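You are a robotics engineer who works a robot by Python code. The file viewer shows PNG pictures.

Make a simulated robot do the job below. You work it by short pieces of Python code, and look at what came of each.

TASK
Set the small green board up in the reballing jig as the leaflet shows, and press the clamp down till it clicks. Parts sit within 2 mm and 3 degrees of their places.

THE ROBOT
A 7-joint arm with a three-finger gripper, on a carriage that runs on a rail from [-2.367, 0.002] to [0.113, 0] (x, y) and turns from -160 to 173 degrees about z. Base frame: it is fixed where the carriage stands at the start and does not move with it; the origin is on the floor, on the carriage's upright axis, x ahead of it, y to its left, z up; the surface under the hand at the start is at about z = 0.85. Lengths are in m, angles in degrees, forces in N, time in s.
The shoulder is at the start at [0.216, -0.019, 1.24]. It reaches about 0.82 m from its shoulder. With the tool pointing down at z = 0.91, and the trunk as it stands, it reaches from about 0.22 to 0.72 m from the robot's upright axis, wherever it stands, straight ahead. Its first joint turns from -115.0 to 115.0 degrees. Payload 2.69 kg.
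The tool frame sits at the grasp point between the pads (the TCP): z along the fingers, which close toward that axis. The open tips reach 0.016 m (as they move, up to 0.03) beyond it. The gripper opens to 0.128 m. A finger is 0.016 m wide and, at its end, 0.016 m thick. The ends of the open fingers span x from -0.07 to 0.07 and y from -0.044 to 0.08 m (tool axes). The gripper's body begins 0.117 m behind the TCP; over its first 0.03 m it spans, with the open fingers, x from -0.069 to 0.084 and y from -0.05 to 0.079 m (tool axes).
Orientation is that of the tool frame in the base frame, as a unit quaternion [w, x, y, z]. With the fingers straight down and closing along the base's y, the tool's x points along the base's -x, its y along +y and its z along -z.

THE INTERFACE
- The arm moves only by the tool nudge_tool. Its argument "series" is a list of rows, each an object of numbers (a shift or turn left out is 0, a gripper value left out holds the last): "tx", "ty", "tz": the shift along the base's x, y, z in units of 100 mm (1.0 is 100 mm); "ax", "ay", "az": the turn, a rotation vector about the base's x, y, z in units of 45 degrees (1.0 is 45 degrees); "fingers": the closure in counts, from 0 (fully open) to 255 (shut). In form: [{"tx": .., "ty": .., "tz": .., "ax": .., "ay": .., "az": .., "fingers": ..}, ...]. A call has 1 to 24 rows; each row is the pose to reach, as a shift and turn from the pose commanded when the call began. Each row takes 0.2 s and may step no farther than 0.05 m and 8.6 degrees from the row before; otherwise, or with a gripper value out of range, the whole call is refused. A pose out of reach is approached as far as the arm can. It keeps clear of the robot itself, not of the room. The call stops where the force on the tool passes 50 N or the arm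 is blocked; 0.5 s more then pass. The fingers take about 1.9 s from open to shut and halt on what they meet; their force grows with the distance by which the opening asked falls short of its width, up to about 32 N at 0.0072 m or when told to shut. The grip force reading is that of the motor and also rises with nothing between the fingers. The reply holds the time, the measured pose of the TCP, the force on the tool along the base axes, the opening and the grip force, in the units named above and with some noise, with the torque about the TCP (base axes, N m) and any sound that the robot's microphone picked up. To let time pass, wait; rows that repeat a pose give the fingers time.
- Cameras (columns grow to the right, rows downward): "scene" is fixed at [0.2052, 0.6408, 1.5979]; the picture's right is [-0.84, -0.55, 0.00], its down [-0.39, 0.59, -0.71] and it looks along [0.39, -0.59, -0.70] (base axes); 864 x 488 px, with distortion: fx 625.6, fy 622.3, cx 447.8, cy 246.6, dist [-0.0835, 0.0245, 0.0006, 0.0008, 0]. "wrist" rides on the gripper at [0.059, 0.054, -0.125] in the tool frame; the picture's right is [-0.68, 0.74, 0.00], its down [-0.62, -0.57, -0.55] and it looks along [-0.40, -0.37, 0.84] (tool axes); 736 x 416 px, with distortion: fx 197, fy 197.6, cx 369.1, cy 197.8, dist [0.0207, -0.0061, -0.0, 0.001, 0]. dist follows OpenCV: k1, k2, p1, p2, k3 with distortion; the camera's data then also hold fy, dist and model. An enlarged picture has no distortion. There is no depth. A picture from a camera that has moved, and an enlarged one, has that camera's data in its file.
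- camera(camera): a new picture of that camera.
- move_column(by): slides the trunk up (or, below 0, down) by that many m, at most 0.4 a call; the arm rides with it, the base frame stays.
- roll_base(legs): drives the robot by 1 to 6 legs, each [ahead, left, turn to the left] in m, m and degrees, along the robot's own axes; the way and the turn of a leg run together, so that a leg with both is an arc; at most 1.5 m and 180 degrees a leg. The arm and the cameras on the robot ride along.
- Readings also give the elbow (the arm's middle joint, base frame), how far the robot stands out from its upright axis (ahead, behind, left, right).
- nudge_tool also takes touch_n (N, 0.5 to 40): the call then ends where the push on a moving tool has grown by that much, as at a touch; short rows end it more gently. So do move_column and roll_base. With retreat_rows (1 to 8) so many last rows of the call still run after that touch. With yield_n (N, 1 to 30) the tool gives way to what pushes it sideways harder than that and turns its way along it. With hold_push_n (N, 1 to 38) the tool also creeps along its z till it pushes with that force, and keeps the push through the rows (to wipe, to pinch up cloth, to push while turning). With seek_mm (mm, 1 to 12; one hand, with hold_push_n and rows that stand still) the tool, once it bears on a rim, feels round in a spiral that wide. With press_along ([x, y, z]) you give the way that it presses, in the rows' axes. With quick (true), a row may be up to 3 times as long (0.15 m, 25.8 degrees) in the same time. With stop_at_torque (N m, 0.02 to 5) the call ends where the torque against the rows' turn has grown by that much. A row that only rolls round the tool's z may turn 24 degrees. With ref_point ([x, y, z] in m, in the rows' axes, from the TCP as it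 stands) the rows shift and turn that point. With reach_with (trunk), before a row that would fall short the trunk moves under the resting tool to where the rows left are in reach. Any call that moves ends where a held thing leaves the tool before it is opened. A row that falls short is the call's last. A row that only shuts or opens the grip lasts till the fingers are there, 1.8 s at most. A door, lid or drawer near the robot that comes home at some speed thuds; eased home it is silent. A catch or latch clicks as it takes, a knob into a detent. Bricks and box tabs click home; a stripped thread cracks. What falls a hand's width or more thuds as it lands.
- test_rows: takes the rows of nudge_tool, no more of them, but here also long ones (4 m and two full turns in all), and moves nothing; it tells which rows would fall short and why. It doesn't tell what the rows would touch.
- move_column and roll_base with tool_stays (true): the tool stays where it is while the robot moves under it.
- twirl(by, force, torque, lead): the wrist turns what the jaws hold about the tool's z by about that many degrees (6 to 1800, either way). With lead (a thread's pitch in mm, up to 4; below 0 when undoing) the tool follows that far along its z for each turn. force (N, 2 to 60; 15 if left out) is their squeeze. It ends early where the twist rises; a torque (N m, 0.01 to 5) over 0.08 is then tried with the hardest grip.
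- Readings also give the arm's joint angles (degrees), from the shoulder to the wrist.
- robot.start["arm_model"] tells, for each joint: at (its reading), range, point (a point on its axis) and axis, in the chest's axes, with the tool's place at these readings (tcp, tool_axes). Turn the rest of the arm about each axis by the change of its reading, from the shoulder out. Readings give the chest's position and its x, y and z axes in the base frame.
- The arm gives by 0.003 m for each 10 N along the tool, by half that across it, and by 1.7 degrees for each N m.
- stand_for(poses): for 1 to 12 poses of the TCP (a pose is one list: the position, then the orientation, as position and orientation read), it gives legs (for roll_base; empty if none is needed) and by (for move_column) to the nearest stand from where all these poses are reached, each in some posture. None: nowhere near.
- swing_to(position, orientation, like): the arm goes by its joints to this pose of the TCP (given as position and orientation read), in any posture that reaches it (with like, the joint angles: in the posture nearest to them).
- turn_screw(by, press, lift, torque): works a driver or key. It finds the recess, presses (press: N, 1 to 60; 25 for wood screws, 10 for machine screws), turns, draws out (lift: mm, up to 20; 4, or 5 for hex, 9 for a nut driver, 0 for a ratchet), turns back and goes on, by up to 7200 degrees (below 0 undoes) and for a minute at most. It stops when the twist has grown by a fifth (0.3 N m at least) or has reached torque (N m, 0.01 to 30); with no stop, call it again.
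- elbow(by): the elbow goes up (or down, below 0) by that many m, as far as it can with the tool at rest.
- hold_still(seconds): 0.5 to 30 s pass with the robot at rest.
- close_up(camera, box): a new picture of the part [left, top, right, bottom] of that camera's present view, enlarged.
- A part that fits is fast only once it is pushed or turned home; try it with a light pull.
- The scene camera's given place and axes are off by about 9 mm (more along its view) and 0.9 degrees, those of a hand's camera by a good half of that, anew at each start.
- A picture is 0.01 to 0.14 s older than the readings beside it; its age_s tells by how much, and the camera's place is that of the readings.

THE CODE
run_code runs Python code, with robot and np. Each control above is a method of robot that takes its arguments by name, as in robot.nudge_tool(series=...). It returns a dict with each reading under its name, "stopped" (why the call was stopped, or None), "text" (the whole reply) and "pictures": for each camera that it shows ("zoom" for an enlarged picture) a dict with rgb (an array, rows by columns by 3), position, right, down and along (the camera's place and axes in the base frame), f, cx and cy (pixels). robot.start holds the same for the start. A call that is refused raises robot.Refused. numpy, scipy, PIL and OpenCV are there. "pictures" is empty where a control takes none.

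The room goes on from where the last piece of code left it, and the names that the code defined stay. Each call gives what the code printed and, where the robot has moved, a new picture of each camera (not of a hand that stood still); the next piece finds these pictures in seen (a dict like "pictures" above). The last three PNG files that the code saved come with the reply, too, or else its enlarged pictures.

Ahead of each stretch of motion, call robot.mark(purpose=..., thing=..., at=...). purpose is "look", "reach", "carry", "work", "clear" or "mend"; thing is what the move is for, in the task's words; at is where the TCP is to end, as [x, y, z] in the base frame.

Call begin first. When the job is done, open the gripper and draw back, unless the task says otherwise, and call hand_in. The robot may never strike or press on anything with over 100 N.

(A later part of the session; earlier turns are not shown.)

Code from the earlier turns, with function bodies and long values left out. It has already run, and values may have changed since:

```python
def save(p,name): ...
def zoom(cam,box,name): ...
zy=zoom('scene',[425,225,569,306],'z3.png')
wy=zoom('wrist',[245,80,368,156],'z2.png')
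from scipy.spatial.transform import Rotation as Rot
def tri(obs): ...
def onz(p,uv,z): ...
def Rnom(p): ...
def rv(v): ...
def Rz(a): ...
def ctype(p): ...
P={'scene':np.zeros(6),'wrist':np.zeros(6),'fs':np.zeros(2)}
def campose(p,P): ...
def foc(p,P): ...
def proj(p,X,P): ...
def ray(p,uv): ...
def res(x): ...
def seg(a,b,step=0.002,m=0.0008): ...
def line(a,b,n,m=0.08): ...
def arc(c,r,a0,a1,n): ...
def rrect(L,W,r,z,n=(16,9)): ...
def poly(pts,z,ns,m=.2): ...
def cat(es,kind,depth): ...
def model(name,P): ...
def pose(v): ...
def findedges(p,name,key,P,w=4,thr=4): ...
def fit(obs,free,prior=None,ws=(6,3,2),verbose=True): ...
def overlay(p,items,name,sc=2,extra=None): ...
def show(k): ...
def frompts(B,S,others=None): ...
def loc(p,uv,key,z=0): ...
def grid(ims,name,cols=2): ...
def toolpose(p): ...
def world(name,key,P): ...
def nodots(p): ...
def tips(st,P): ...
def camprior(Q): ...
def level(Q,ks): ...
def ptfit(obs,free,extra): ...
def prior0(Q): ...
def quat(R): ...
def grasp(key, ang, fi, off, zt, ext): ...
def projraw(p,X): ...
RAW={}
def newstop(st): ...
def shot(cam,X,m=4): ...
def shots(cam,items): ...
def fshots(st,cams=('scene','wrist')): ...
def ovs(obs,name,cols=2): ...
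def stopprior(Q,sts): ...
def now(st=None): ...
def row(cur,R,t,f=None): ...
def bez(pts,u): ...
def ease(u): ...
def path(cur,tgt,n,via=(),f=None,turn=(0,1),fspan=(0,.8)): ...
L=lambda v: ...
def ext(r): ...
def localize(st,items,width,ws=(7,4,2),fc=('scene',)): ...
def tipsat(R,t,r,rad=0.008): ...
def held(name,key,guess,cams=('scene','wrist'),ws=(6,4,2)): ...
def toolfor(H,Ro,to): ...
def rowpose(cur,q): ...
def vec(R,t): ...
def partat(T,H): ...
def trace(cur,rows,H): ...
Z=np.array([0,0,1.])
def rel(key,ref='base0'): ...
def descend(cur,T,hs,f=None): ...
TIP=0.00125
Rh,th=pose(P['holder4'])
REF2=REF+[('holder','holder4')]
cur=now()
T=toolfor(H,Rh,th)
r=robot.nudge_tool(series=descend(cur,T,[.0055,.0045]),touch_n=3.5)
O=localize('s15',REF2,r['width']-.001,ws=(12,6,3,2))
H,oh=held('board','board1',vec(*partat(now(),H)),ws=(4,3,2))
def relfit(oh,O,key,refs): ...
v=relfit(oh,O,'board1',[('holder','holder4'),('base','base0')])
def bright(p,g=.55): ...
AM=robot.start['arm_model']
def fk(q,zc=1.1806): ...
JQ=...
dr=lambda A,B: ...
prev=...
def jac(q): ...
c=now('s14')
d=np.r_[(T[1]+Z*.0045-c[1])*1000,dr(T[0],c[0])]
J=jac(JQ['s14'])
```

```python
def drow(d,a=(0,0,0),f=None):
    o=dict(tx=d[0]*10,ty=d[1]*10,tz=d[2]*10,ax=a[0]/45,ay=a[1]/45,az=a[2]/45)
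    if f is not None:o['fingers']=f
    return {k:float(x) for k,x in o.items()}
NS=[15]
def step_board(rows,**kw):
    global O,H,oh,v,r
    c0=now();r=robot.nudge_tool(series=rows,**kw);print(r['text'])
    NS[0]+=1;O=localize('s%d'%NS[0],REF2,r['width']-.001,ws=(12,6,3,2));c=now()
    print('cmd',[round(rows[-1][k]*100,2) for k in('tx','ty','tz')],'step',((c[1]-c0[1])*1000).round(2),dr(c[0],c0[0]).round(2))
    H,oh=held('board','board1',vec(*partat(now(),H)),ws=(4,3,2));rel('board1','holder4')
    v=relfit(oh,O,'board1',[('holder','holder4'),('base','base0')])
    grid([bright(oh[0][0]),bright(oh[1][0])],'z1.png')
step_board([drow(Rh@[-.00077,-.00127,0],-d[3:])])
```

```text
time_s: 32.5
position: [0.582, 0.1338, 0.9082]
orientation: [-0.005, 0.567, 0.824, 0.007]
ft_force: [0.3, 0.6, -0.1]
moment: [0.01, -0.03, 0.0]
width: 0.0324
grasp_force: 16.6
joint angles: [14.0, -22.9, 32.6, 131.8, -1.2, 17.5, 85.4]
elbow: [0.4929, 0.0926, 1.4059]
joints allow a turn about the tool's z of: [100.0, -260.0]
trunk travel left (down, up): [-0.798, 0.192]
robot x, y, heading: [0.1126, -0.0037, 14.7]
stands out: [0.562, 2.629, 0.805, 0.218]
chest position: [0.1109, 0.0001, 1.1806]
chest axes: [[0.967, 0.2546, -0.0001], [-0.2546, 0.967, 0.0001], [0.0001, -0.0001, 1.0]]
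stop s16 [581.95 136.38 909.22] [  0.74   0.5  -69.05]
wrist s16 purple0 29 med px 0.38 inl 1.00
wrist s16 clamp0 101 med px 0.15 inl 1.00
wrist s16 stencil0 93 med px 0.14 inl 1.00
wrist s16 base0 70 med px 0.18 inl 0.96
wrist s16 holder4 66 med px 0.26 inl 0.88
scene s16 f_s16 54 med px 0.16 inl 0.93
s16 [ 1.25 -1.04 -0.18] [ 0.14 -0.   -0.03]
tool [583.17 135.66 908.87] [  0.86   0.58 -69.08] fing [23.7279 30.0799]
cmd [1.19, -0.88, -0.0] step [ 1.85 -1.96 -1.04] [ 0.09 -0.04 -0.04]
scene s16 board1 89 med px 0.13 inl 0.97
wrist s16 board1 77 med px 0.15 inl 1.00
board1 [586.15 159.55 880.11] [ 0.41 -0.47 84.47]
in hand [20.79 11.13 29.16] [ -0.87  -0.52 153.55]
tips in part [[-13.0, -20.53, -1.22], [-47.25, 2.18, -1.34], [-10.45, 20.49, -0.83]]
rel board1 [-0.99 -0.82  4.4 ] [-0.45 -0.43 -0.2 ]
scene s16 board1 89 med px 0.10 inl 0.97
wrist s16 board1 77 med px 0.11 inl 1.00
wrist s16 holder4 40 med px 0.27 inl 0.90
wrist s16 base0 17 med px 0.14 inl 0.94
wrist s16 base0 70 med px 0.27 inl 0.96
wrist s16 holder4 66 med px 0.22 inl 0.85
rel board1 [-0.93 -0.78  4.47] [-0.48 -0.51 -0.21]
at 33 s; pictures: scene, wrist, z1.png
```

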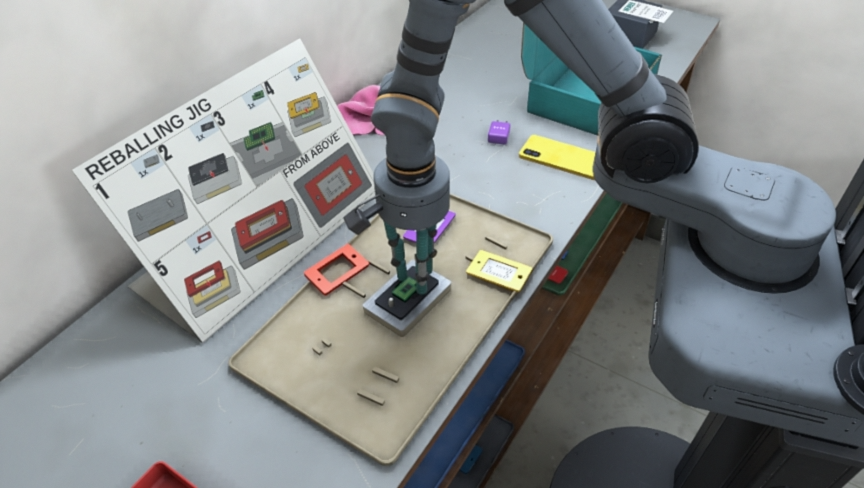

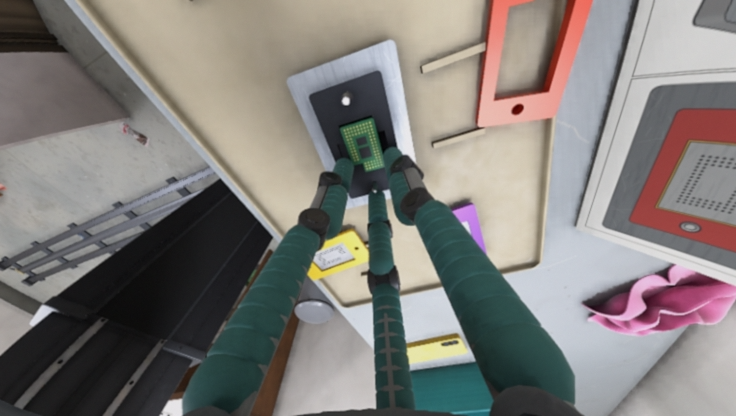

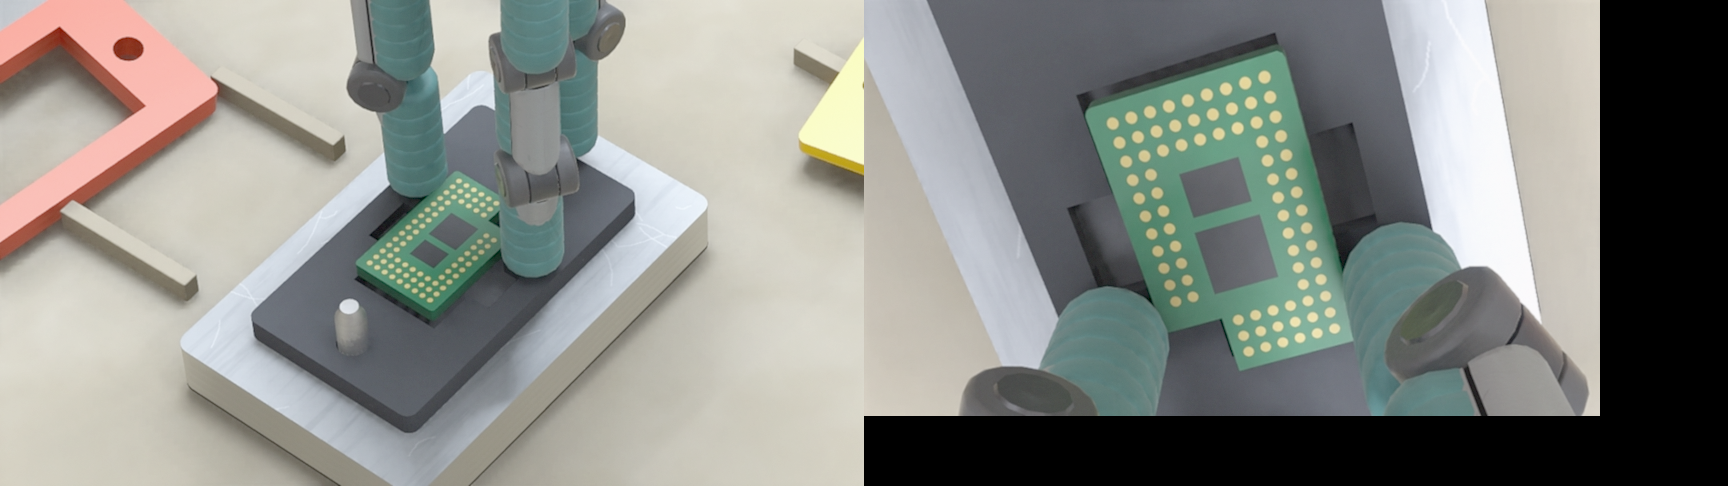

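```python
step_board([drow([-.00045,.00055,0]),drow([-.00045,.00055,-.001]),drow([-.00045,.00055,-.0019])])
```

```text
time_s: 33.2
position: [0.5826, 0.1358, 0.9073]
orientation: [-0.004, 0.567, 0.824, 0.006]
ft_force: [-1.0, -1.0, 0.3]
moment: [0.0, -0.02, -0.04]
width: 0.0324
grasp_force: 16.8
joint angles: [13.7, -22.9, 32.8, 131.8, -1.3, 17.3, 85.8]
elbow: [0.4945, 0.0913, 1.404]
joints allow a turn about the tool's z of: [100.0, -260.0]
trunk travel left (down, up): [-0.798, 0.192]
robot x, y, heading: [0.1126, -0.0037, 14.7]
stands out: [0.562, 2.629, 0.804, 0.218]
chest position: [0.1107, 0.0001, 1.1806]
chest axes: [[0.967, 0.2546, 0.0], [-0.2546, 0.967, 0.0], [0.0, 0.0, 1.0]]
stop s17 [582.51 136.79 907.21] [  0.83   0.49 -69.18]
wrist s17 purple0 29 med px 0.29 inl 1.00
wrist s17 clamp0 101 med px 0.12 inl 1.00
wrist s17 stencil0 102 med px 0.19 inl 0.98
wrist s17 base0 71 med px 0.15 inl 0.97
wrist s17 holder4 58 med px 0.40 inl 0.84
scene s17 f_s17 53 med px 0.14 inl 0.92
s17 [0.28 0.4  0.65] [0.   0.08 0.1 ]
tool [582.75 137.14 907.89] [  0.79   0.56 -69.09] fing [23.7089 30.0486]
cmd [-0.45, 0.55, -1.9] step [-0.43  1.48 -0.97] [-0.07  0.02 -0.  ]
scene s17 board1 88 med px 0.15 inl 0.93
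wrist s17 board1 68 med px 0.09 inl 1.00
board1 [585.69 161.   879.08] [ 0.35 -0.47 84.51]
in hand [20.8  11.11 29.18] [ -0.85  -0.56 153.59]
tips in part [[-13.02, -20.52, -1.17], [-47.23, 2.2, -1.26], [-10.45, 20.46, -0.77]]
rel board1 [ 0.41 -0.24  3.36] [-0.45 -0.37 -0.16]
scene s17 board1 88 med px 0.14 inl 0.93
wrist s17 board1 68 med px 0.08 inl 1.00
wrist s17 holder4 33 med px 0.57 inl 0.64
wrist s17 base0 17 med px 0.09 inl 1.00
wrist s17 base0 71 med px 0.21 inl 0.96
wrist s17 holder4 57 med px 0.34 inl 0.86
rel board1 [ 0.45 -0.2   3.42] [-0.46 -0.44 -0.16]
at 33 s; pictures: scene, wrist, z1.png
```

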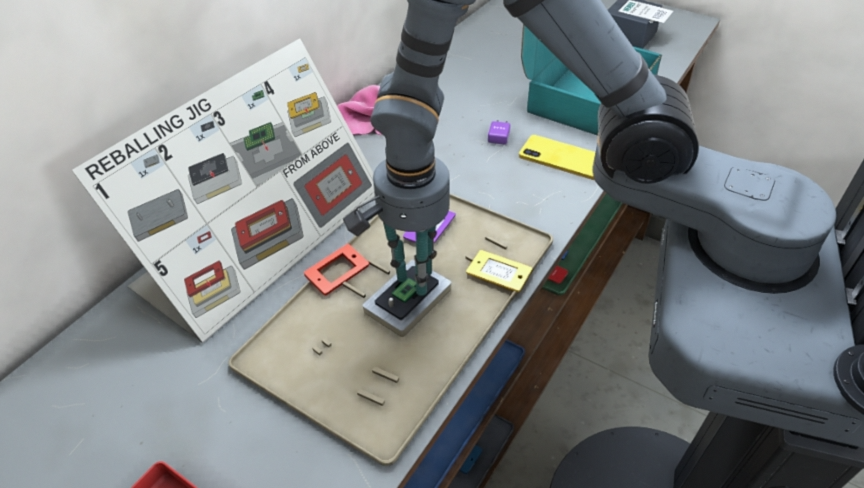

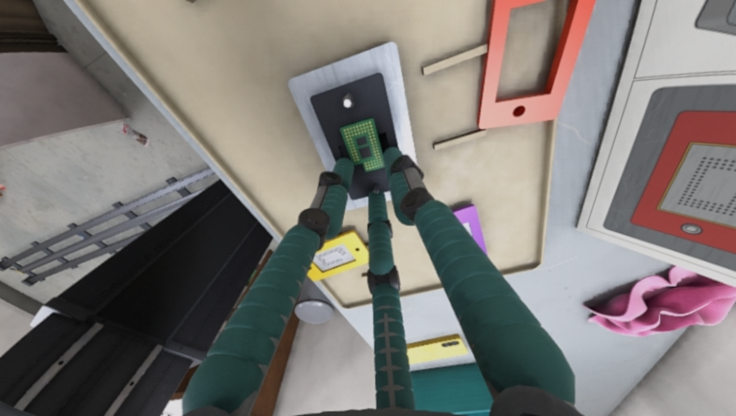

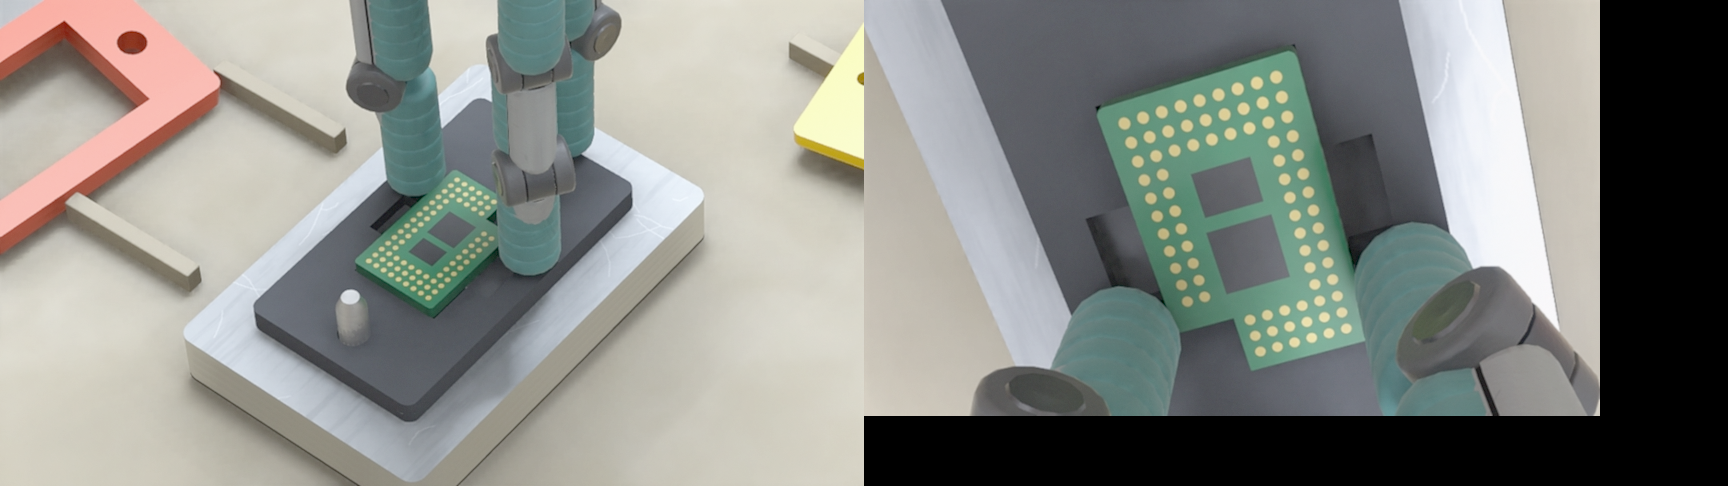

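```python
step_board([drow([0,-.0001,-.0009])])
```

```text
time_s: 33.6
position: [0.5811, 0.1358, 0.9066]
orientation: [-0.004, 0.567, 0.824, 0.006]
ft_force: [0.2, 0.0, 0.1]
moment: [0.02, -0.01, 0.0]
width: 0.0324
grasp_force: 15.9
joint angles: [13.7, -22.9, 33.0, 131.8, -1.3, 17.2, 85.8]
elbow: [0.4967, 0.097, 1.4002]
joints allow a turn about the tool's z of: [100.0, -260.0]
trunk travel left (down, up): [-0.798, 0.192]
robot x, y, heading: [0.1126, -0.0037, 14.7]
stands out: [0.561, 2.629, 0.805, 0.219]
chest position: [0.1106, 0.0001, 1.1806]
chest axes: [[0.967, 0.2546, 0.0001], [-0.2546, 0.967, 0.0], [-0.0001, 0.0, 1.0]]
stop s18 [583.28 137.19 907.45] [  0.71   0.53 -69.12]
wrist s18 purple0 30 med px 0.38 inl 0.97
wrist s18 clamp0 101 med px 0.15 inl 1.00
wrist s18 stencil0 102 med px 0.19 inl 0.98
wrist s18 base0 69 med px 0.18 inl 0.96
wrist s18 holder4 68 med px 0.38 inl 0.68
scene s18 f_s18 52 med px 0.15 inl 1.00
s18 [-0.89 -0.24 -0.19] [0.09 0.   0.07]
tool [582.48 137.12 907.15] [  0.79   0.58 -69.05] fing [23.7237 30.0097]
cmd [0.0, -0.1, -0.9] step [-0.27 -0.02 -0.75] [0.01 0.02 0.03]
scene s18 board1 90 med px 0.20 inl 0.82
wrist s18 board1 68 med px 0.13 inl 1.00
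board1 [585.4  160.98 878.33] [ 0.34 -0.41 84.51]
in hand [20.8  11.11 29.19] [ -0.87  -0.5  153.56]
tips in part [[-13.0, -20.55, -1.11], [-47.24, 2.17, -1.24], [-10.45, 20.46, -0.73]]
rel board1 [0.37 0.06 2.61] [-0.39 -0.36 -0.15]
scene s18 board1 90 med px 0.14 inl 0.82
wrist s18 board1 68 med px 0.10 inl 1.00
wrist s18 holder4 25 med px 0.25 inl 0.88
wrist s18 base0 18 med px 0.13 inl 0.94
wrist s18 base0 69 med px 0.22 inl 0.96
wrist s18 holder4 68 med px 0.43 inl 0.69
rel board1 [0.43 0.09 2.67] [-0.45 -0.47 -0.16]
at 34 s; pictures: scene, wrist, z1.png
```

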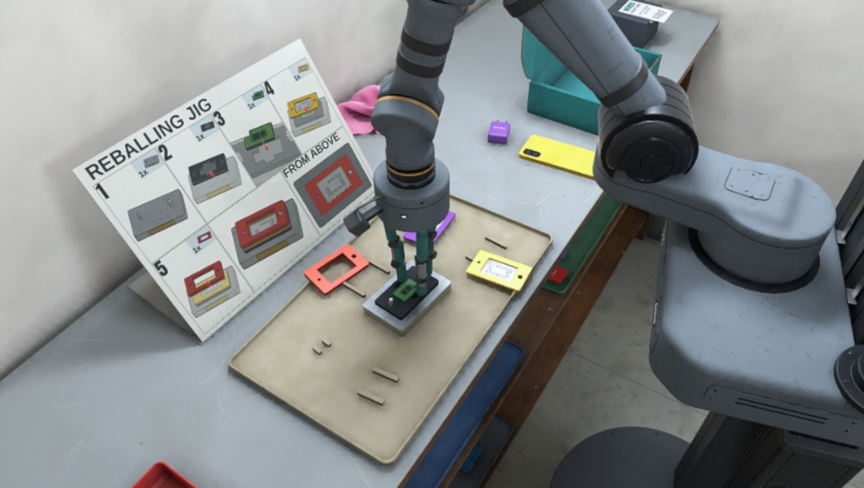

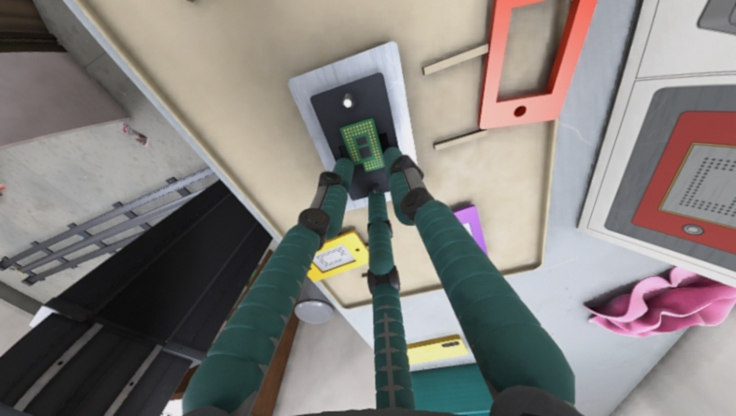

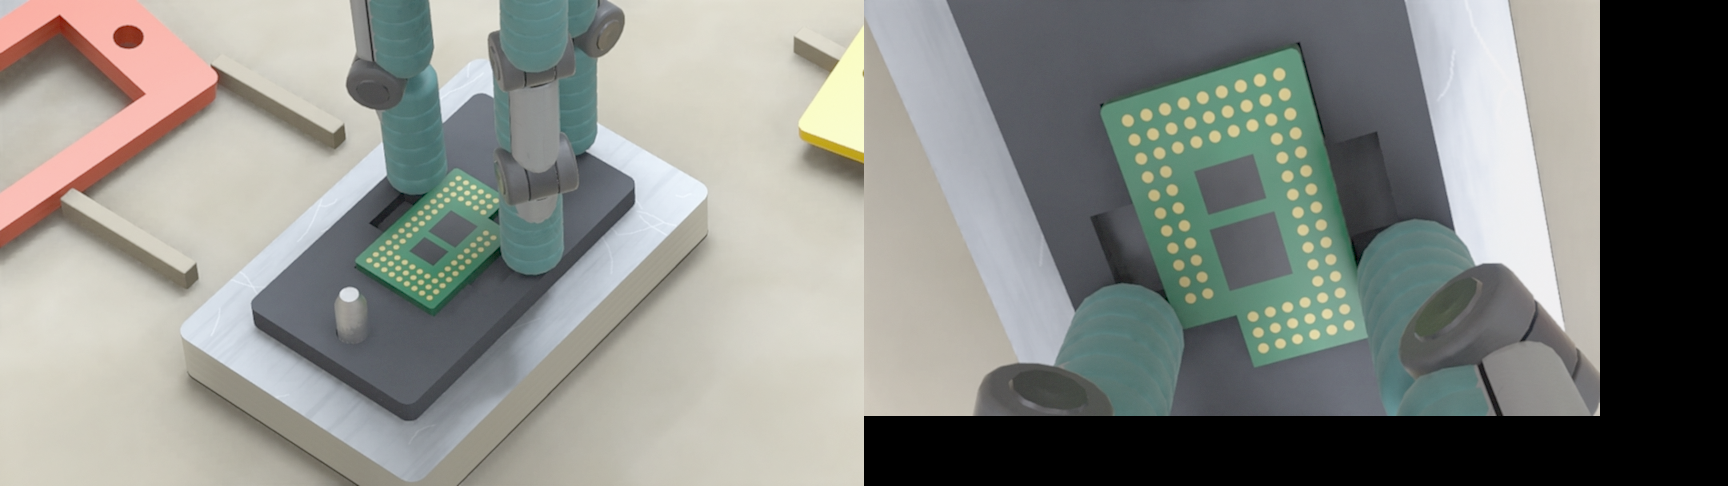

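```python
robot.mark(purpose='clear',thing='small green board',at=L(now()[1]+Z*.022))
r=robot.nudge_tool(series=[drow([0,0,0],f=190),drow([0,0,0],f=182)]);print(r['text'])
O=localize('s19',REF2,r['width'],ws=(12,6,3,2))
g=P['board1'].copy();g[2]=th[2]+.0003;g[3:5]=0
H,oh=held('board','board2',g,ws=(7,4,2));rel('board2','holder4')
grid([bright(oh[0][0]),bright(oh[1][0])],'z1.png')
```

```text
time_s: 34.1
position: [0.5814, 0.1354, 0.9067]
orientation: [-0.004, 0.567, 0.824, 0.006]
ft_force: [-0.7, -0.6, 1.8]
mean force: [-0.53, 0.39, 1.33]
moment: [-0.05, 0.02, -0.01]
width: 0.0363
grasp_force: 0.0
joint angles: [13.7, -22.9, 32.9, 131.8, -1.4, 17.2, 85.9]
elbow: [0.4931, 0.0923, 1.4045]
joints allow a turn about the tool's z of: [100.0, -260.0]
trunk travel left (down, up): [-0.798, 0.192]
robot x, y, heading: [0.1126, -0.0038, 14.6]
stands out: [0.562, 2.629, 0.804, 0.219]
chest position: [0.1108, 0.0001, 1.1806]
chest axes: [[0.967, 0.2546, -0.0001], [-0.2546, 0.967, 0.0001], [0.0001, -0.0001, 1.0]]
stop s19 [583.5  136.91 907.59] [  0.68   0.51 -69.1 ]
wrist s19 purple0 23 med px 0.56 inl 0.78
wrist s19 clamp0 101 med px 0.13 inl 1.00
wrist s19 stencil0 125 med px 0.15 inl 0.97
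wrist s19 base0 69 med px 0.14 inl 0.99
wrist s19 holder4 71 med px 0.61 inl 0.62
scene s19 f_s19 57 med px 0.10 inl 0.98
s19 [-0.85 -0.21 -0.35] [0.03 0.01 0.05]
tool [582.69 136.74 907.21] [  0.7    0.54 -69.05] fing [26.3006 30.194 ]
scene s19 board2 82 med px 0.12 inl 0.99
wrist s19 board2 69 med px 0.12 inl 1.00
board2 [585.39 160.54 875.4 ] [-0.26 -0.16 84.25]
in hand [20.82 10.89 32.14] [ -1.52  -0.08 153.3 ]
tips in part [[-11.71, -23.13, 1.6], [-49.77, 1.88, 1.03], [-9.09, 22.34, 1.9]]
rel board2 [-0.07  0.02 -0.31] [-0.2   0.26 -0.42]
at 34 s; pictures: scene, wrist, z1.png
```

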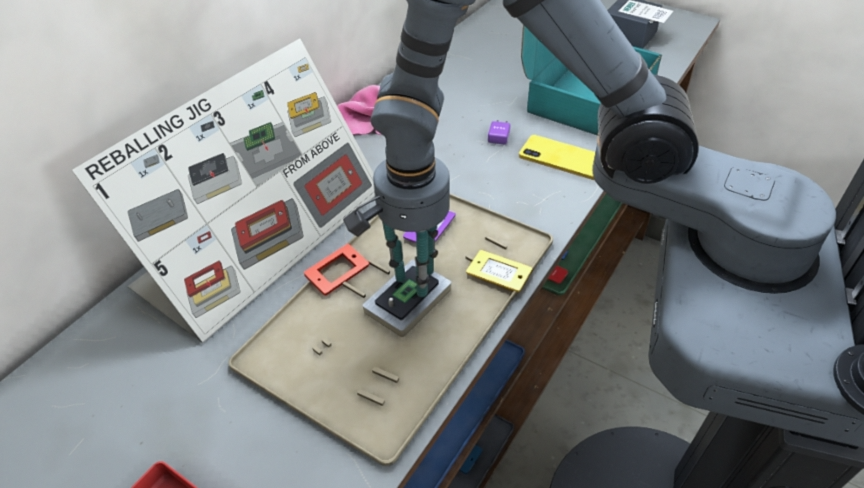

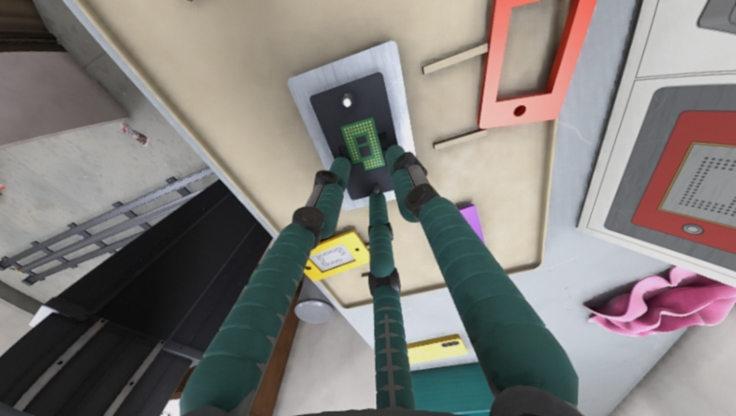

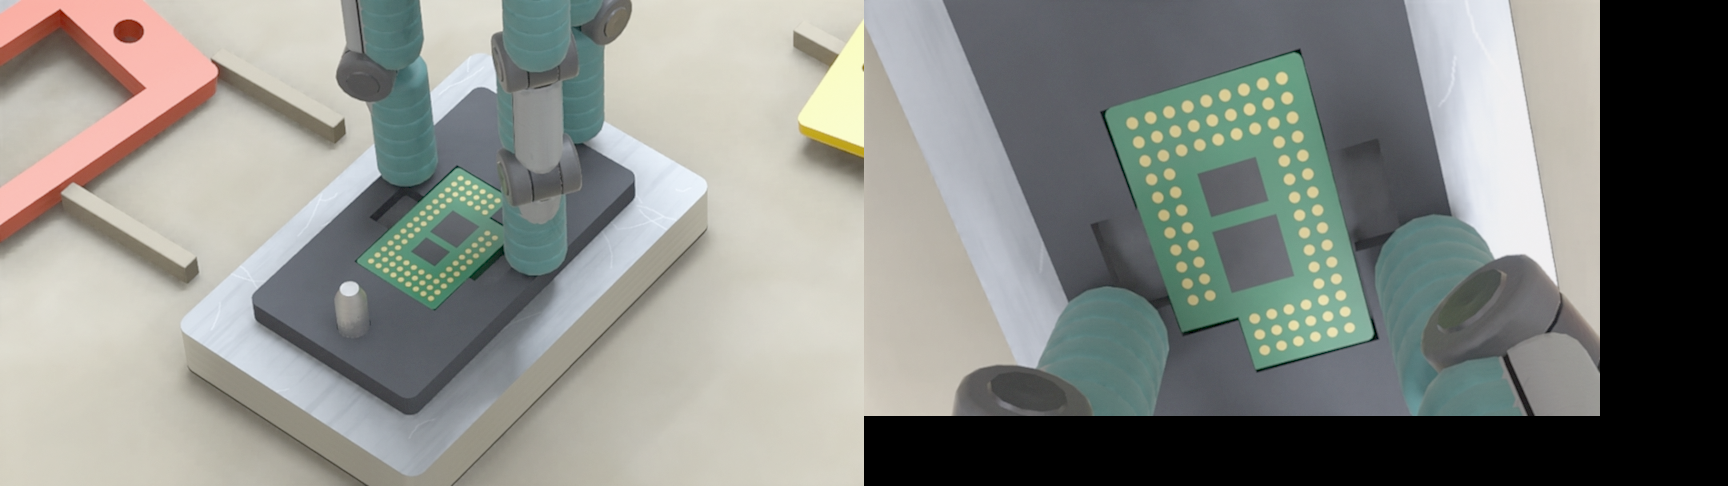

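```python
c=now();CMD=(c[0],c[1]-np.array([.0004,0,.0008]))
def go(rows,**kw):
    global CMD,r
    r=robot.nudge_tool(series=rows,**kw);print(r['text'])
    CMD=rowpose(CMD,rows[-1]) if r['stopped'] is None else None
    return r
def blend(k=.3):
    global CMD
    c=now()
    if CMD is None: CMD=c;return
    w=dr(c[0],CMD[0]);print('miss',((c[1]-CMD[1])*1000).round(2),w.round(2));CMD=(rv(np.radians(w*k))@CMD[0],CMD[1]+k*(c[1]-CMD[1]))
Gs=grasp('stencil0',-90,0,(0,0.01155),0.0033-TIP,ext(.0462)+.0002)
Rs,ts=pose(P['stencil0']);chk=((tipsat(*Gs,.0462).mean(1)-ts)@Rs)*1000;print(chk);assert np.allclose(abs(chk[:,1]),34.65,atol=.2)
grid([overlay(zy,[],None,1,extra=tipsat(*Gs,.052).reshape(-1,3)),overlay(wy,[],None,1,extra=tipsat(*Gs,.052).reshape(-1,3))],'z2.png')
lift=(CMD[0],CMD[1]+Z*.022);T=(Gs[0],Gs[1]+Z*.010)
rows1=[row(CMD,CMD[0],CMD[1]+Z*h) for h in (.004,.012,.022)]
rows2=path(lift,T,14,via=[lift[1]+[-.005,-.005,.025],T[1]+Z*.06],f=(182,78),fspan=(.05,.7),turn=(0,.93))
t_=robot.test_rows(series=rows1+[row(CMD,*rowpose(lift,q)) for q in rows2])['text'];print(t_);assert 'every row' in t_
go(rows1)
robot.mark(purpose='reach',thing='yellow stencil of the jig',at=L(Gs[1]))
go(rows2)
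O=localize('s20',[('stencil','stencil0'),('purple','purple0'),('base','base0'),('clamp','clamp0')],r['width'],ws=(12,6,3,2));blend()
ovs(O,'z1.png')
```

```text
[[ -0.     -34.65    -1.85  ]
 [-40.0104  34.65    -1.85  ]
 [ 40.0104  34.65    -1.85  ]]
every row is in reach
time_s: 35.2
position: [0.5815, 0.1353, 0.9278]
orientation: [-0.004, 0.567, 0.824, 0.006]
ft_force: [0.3, -0.6, -0.8]
moment: [0.01, 0.0, 0.0]
width: 0.0369
grasp_force: 0.1
joint angles: [13.5, -22.5, 28.6, 131.9, -3.3, 22.3, 85.1]
elbow: [0.4822, 0.0865, 1.4167]
joints allow a turn about the tool's z of: [100.0, -260.0]
trunk travel left (down, up): [-0.798, 0.192]
robot x, y, heading: [0.1126, -0.0037, 14.7]
stands out: [0.56, 2.629, 0.804, 0.218]
chest position: [0.1107, 0.0001, 1.1806]
chest axes: [[0.967, 0.2546, 0.0], [-0.2546, 0.967, 0.0], [0.0, 0.0, 1.0]]
time_s: 38.5
position: [0.4933, 0.0273, 0.9006]
orientation: [-0.012, -0.038, 0.999, 0.0]
ft_force: [-0.7, -1.0, -0.3]
moment: [0.0, 0.0, -0.01]
width: 0.0892
grasp_force: 0.0
joint angles: [56.3, -69.9, 31.9, 141.4, 2.8, 9.1, 16.7]
elbow: [0.4456, -0.0018, 1.404]
joints allow a turn about the tool's z of: [170.0, -190.0]
trunk travel left (down, up): [-0.798, 0.192]
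robot x, y, heading: [0.1126, -0.0038, 14.7]
stands out: [0.453, 2.629, 0.805, 0.219]
chest position: [0.1107, 0.0008, 1.1816]
chest axes: [[0.967, 0.2547, -0.0001], [-0.2547, 0.967, -0.0001], [0.0, 0.0001, 1.0]]
stop s20 [494.07  28.34 900.22] [-0.05  1.38  4.4 ]
wrist s20 stencil0 84 med px 0.18 inl 0.99
wrist s20 purple0 132 med px 0.22 inl 0.98
wrist s20 base0 78 med px 0.17 inl 0.94
wrist s20 clamp0 131 med px 0.30 inl 0.92
scene s20 f_s20 55 med px 0.24 inl 0.85
s20 [-0.08 -0.88  0.03] [0.22 0.08 0.06]
tool [493.88  28.02 899.97] [0.17 1.45 4.46] fing [52.6523 26.0142]
miss [ 0.72 -1.   -1.23] [ 0.22  0.06 -0.05]
at 38 s; pictures: scene, wrist, z2.png, z1.png
```

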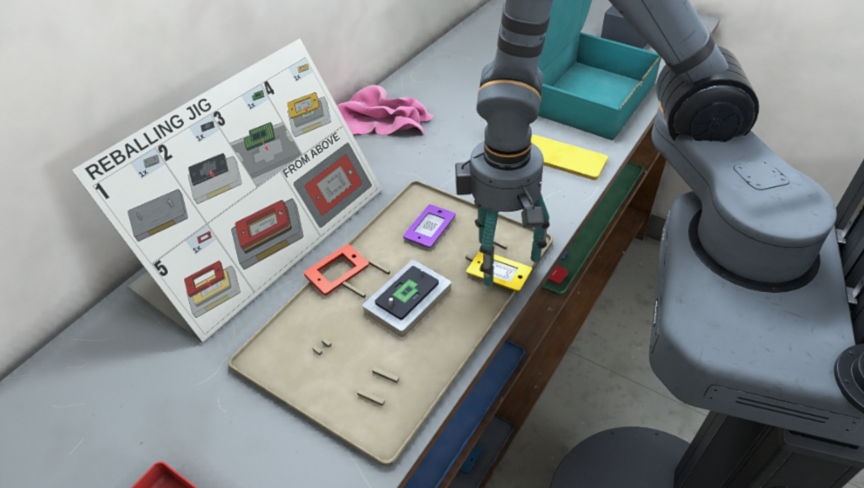

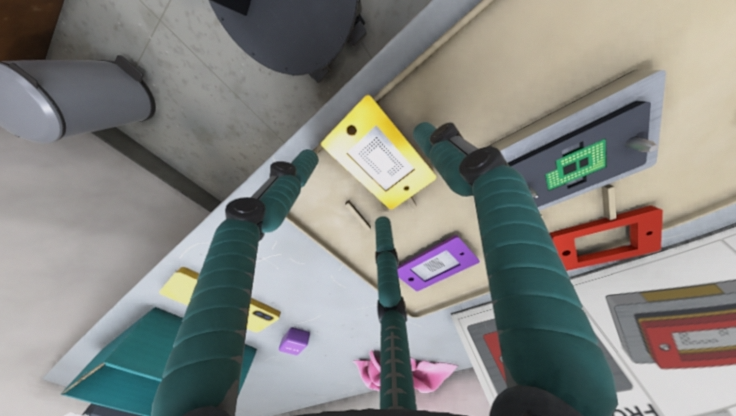

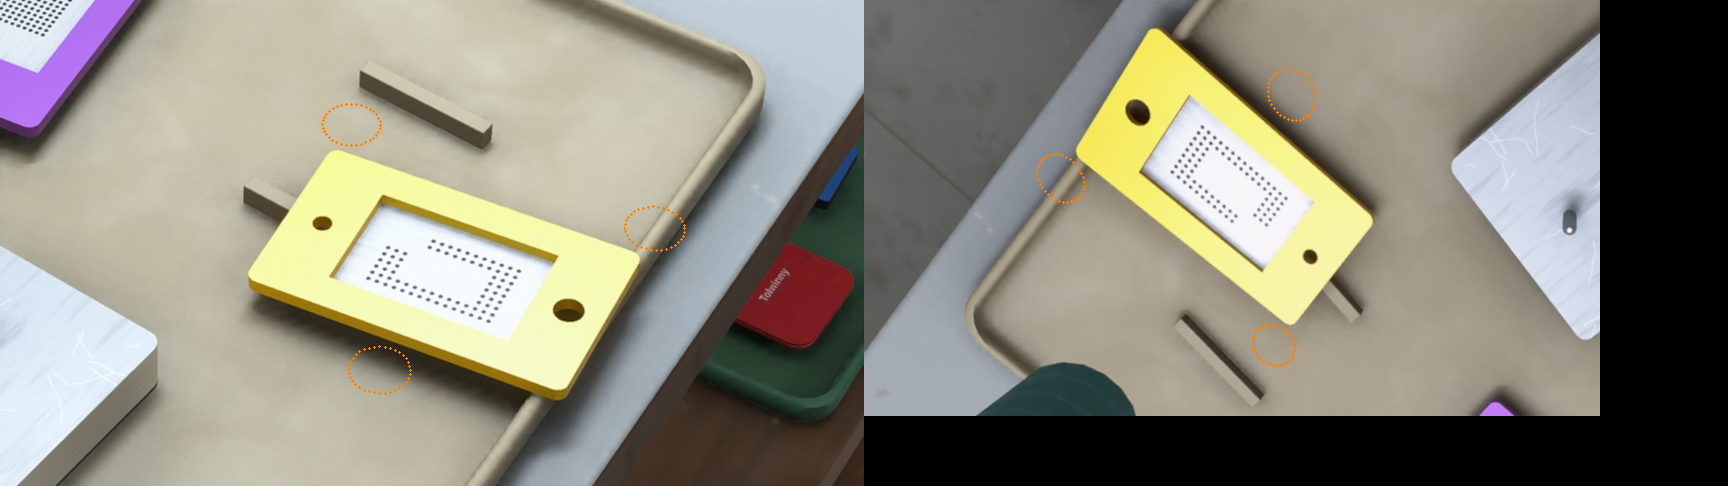

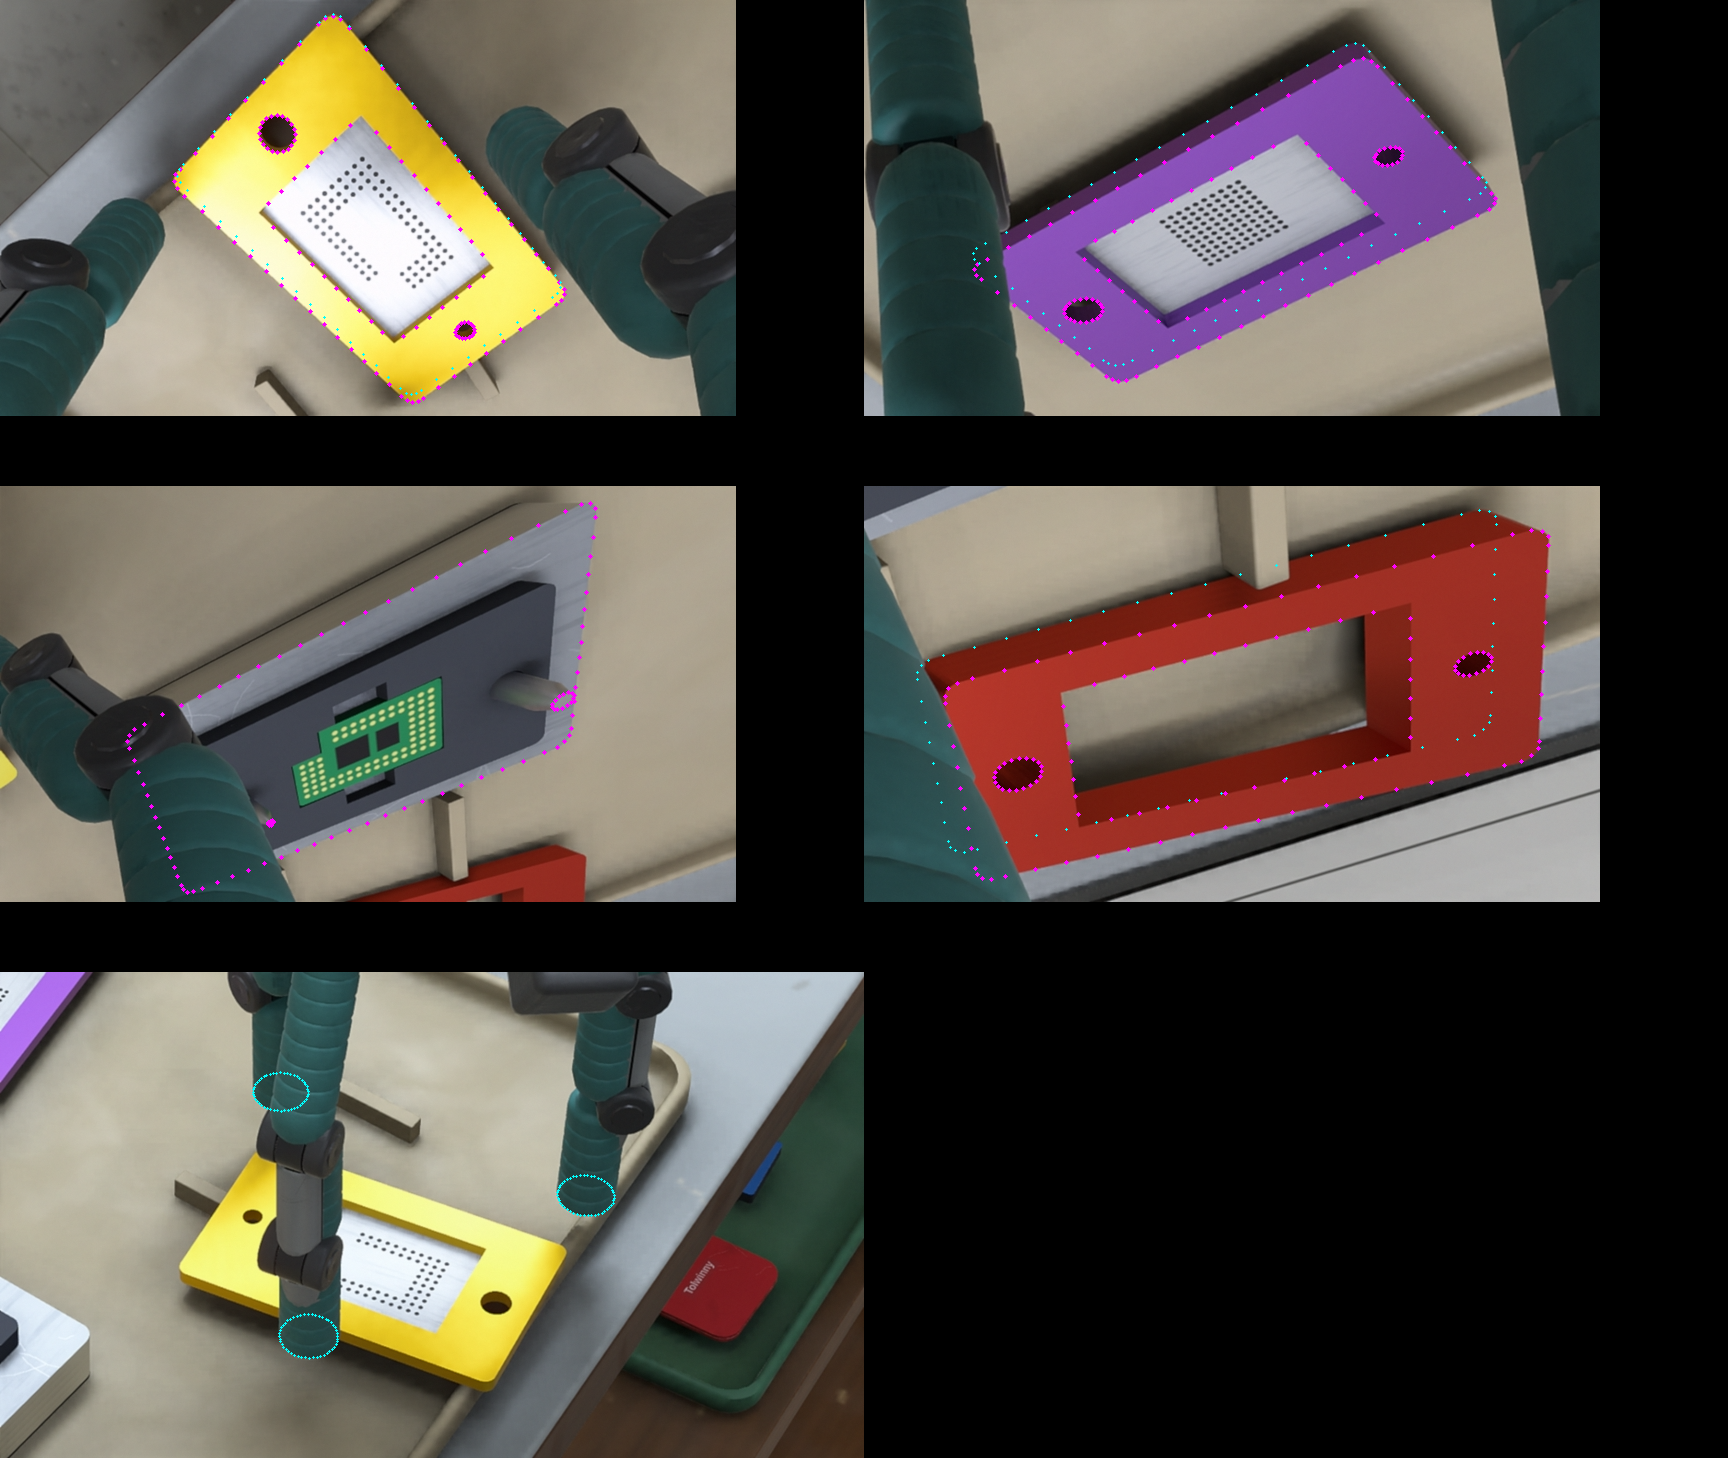

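```python
blend(.35)
go([row(CMD,Gs[0],Gs[1]+Z*h,f) for h,f in [(.0065,78),(.0025,78),(0,86)]],touch_n=5)
SREF=[('purple','purple0'),('base','base0'),('clamp','clamp0')]
O=localize('s21',[('stencil','stencil0')]+SREF,r['width'],ws=(12,6,3,2));blend()
c=now();print(((tipsat(*c,.0462).mean(1)-ts)@Rs)*1000)
```

```text
miss [ 0.5  -0.7  -0.86] [ 0.15  0.04 -0.04]
time_s: 39.7
position: [0.4933, 0.0294, 0.8903]
orientation: [-0.012, -0.038, 0.999, 0.0]
ft_force: [-0.9, 0.1, -0.6]
moment: [0.0, 0.03, 0.01]
width: 0.0849
grasp_force: 0.0
joint angles: [59.5, -74.2, 33.6, 139.1, 1.9, 9.8, 18.2]
elbow: [0.4412, -0.0028, 1.3991]
joints allow a turn about the tool's z of: [180.0, -200.0]
trunk travel left (down, up): [-0.798, 0.192]
robot x, y, heading: [0.1126, -0.0037, 14.7]
stands out: [0.454, 2.629, 0.804, 0.219]
chest position: [0.1116, 0.0003, 1.1783]
chest axes: [[0.967, 0.2546, -0.0001], [-0.2546, 0.967, -0.0001], [0.0, 0.0001, 1.0]]
stop s21 [493.49  28.96 890.17] [-0.09  1.36  4.49]
wrist s21 stencil0 82 med px 0.17 inl 0.96
wrist s21 purple0 140 med px 0.20 inl 1.00
wrist s21 base0 79 med px 0.14 inl 0.96
wrist s21 clamp0 146 med px 0.33 inl 0.93
scene s21 f_s21 54 med px 0.14 inl 0.93
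s21 [0.6  0.23 0.64] [0.18 0.04 0.01]
tool [494.    29.58 890.61] [0.09 1.4  4.5 ] fing [50.6021 26.8406]
miss [ 0.85  0.57 -0.6 ] [ 0.14  0.   -0.01]
[[ -0.9137 -35.2158  -2.3147]
 [-40.9107  34.0918  -2.4765]
 [ 39.1101  34.0762  -2.485 ]]
at 40 s; pictures: scene, wrist, 301_zoom.png, 302_zoom.png, 303_zoom.png
```

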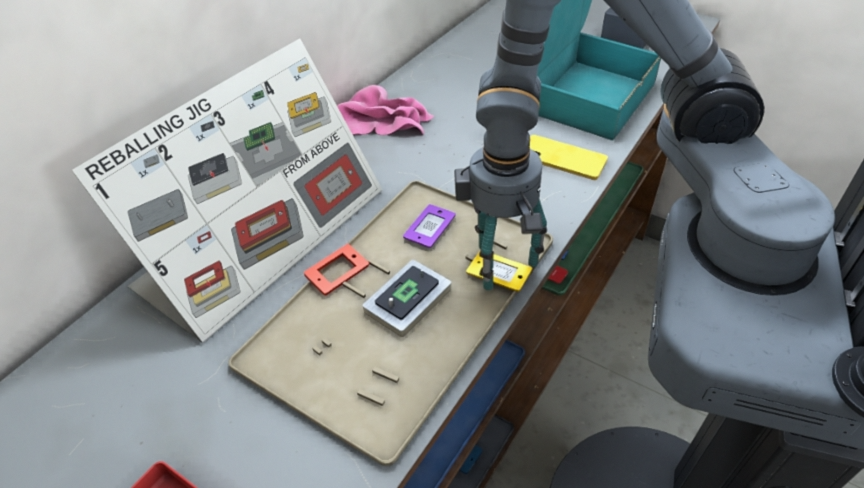

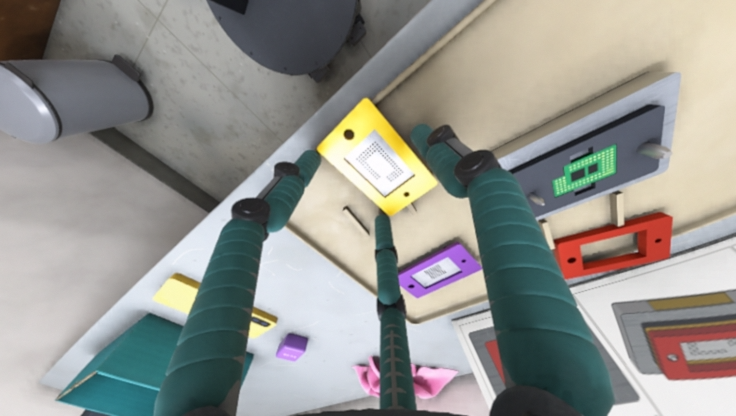

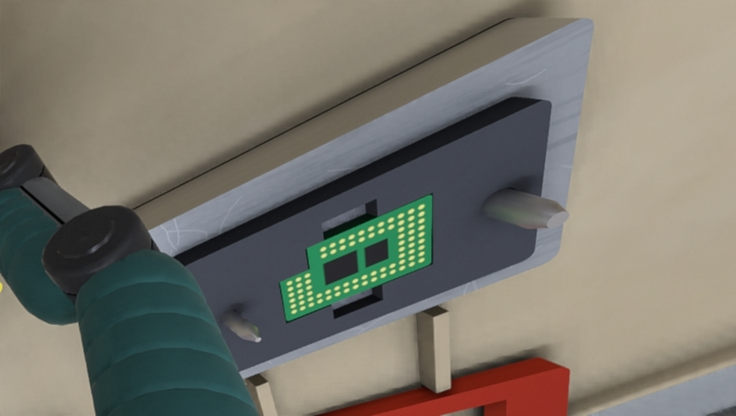

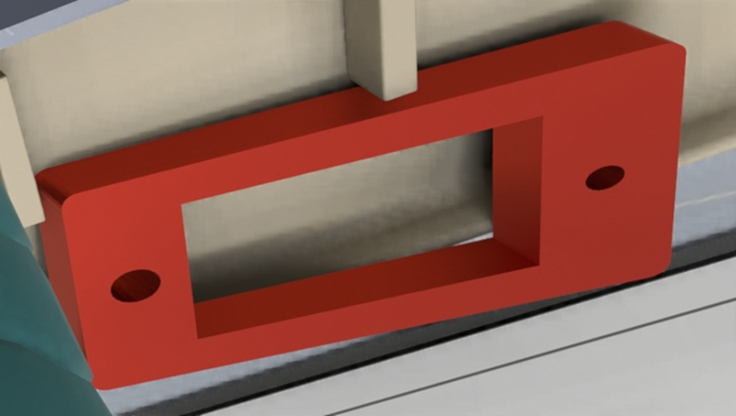

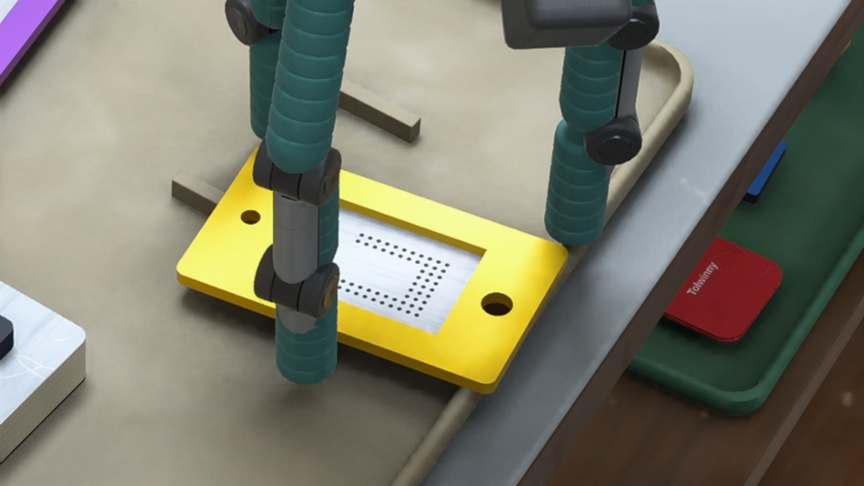

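```python
go([drow([0,0,0],f=f) for f in (94,101,110,110)])
O=localize('s22',SREF,r['width'],ws=(12,6,3,2));blend(.15)
H,oh=held('stencil','stencil1',P['stencil0']);ovs(oh,'z1.png')
```

```text
time_s: 41.1
position: [0.4933, 0.0294, 0.8904]
orientation: [-0.012, -0.038, 0.999, 0.0]
ft_force: [0.4, 0.0, 0.6]
mean force: [-0.09, 0.1, 0.02]
moment: [0.01, -0.02, 0.0]
width: 0.0768
grasp_force: 15.0
joint angles: [59.6, -74.2, 33.6, 139.1, 2.0, 9.9, 18.0]
elbow: [0.4412, -0.0028, 1.3991]
joints allow a turn about the tool's z of: [180.0, -200.0]
trunk travel left (down, up): [-0.798, 0.192]
robot x, y, heading: [0.1126, -0.0037, 14.7]
stands out: [0.454, 2.629, 0.805, 0.219]
chest position: [0.1115, 0.0003, 1.1783]
chest axes: [[0.967, 0.2546, 0.0], [-0.2546, 0.967, 0.0], [0.0, 0.0, 1.0]]
stop s22 [493.51  28.91 890.35] [-0.07  1.36  4.49]
wrist s22 purple0 135 med px 0.15 inl 1.00
wrist s22 base0 82 med px 0.13 inl 0.96
wrist s22 clamp0 152 med px 0.34 inl 0.92
scene s22 f_s22 39 med px 0.18 inl 0.92
s22 [0.46 0.35 0.65] [ 0.17  0.03 -0.  ]
tool [493.89  29.62 890.82] [0.1  1.38 4.49] fing [45.9051 28.3637]
miss [ 0.48  0.44 -0.2 ] [ 0.11 -0.01 -0.02]
scene s22 stencil1 108 med px 0.11 inl 1.00
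wrist s22 stencil1 77 med px 0.17 inl 1.00
stencil1 [491.54  41.14 864.83] [  -0.22    1.54 -175.59]
in hand [ 0.82 11.59 26.05] [  0.27   0.4  179.92]
tips in part [[-0.78, -34.32, -2.16], [-40.63, 34.48, -2.34], [38.87, 34.59, -2.58]]
at 41 s; pictures: scene, wrist, z1.png
```

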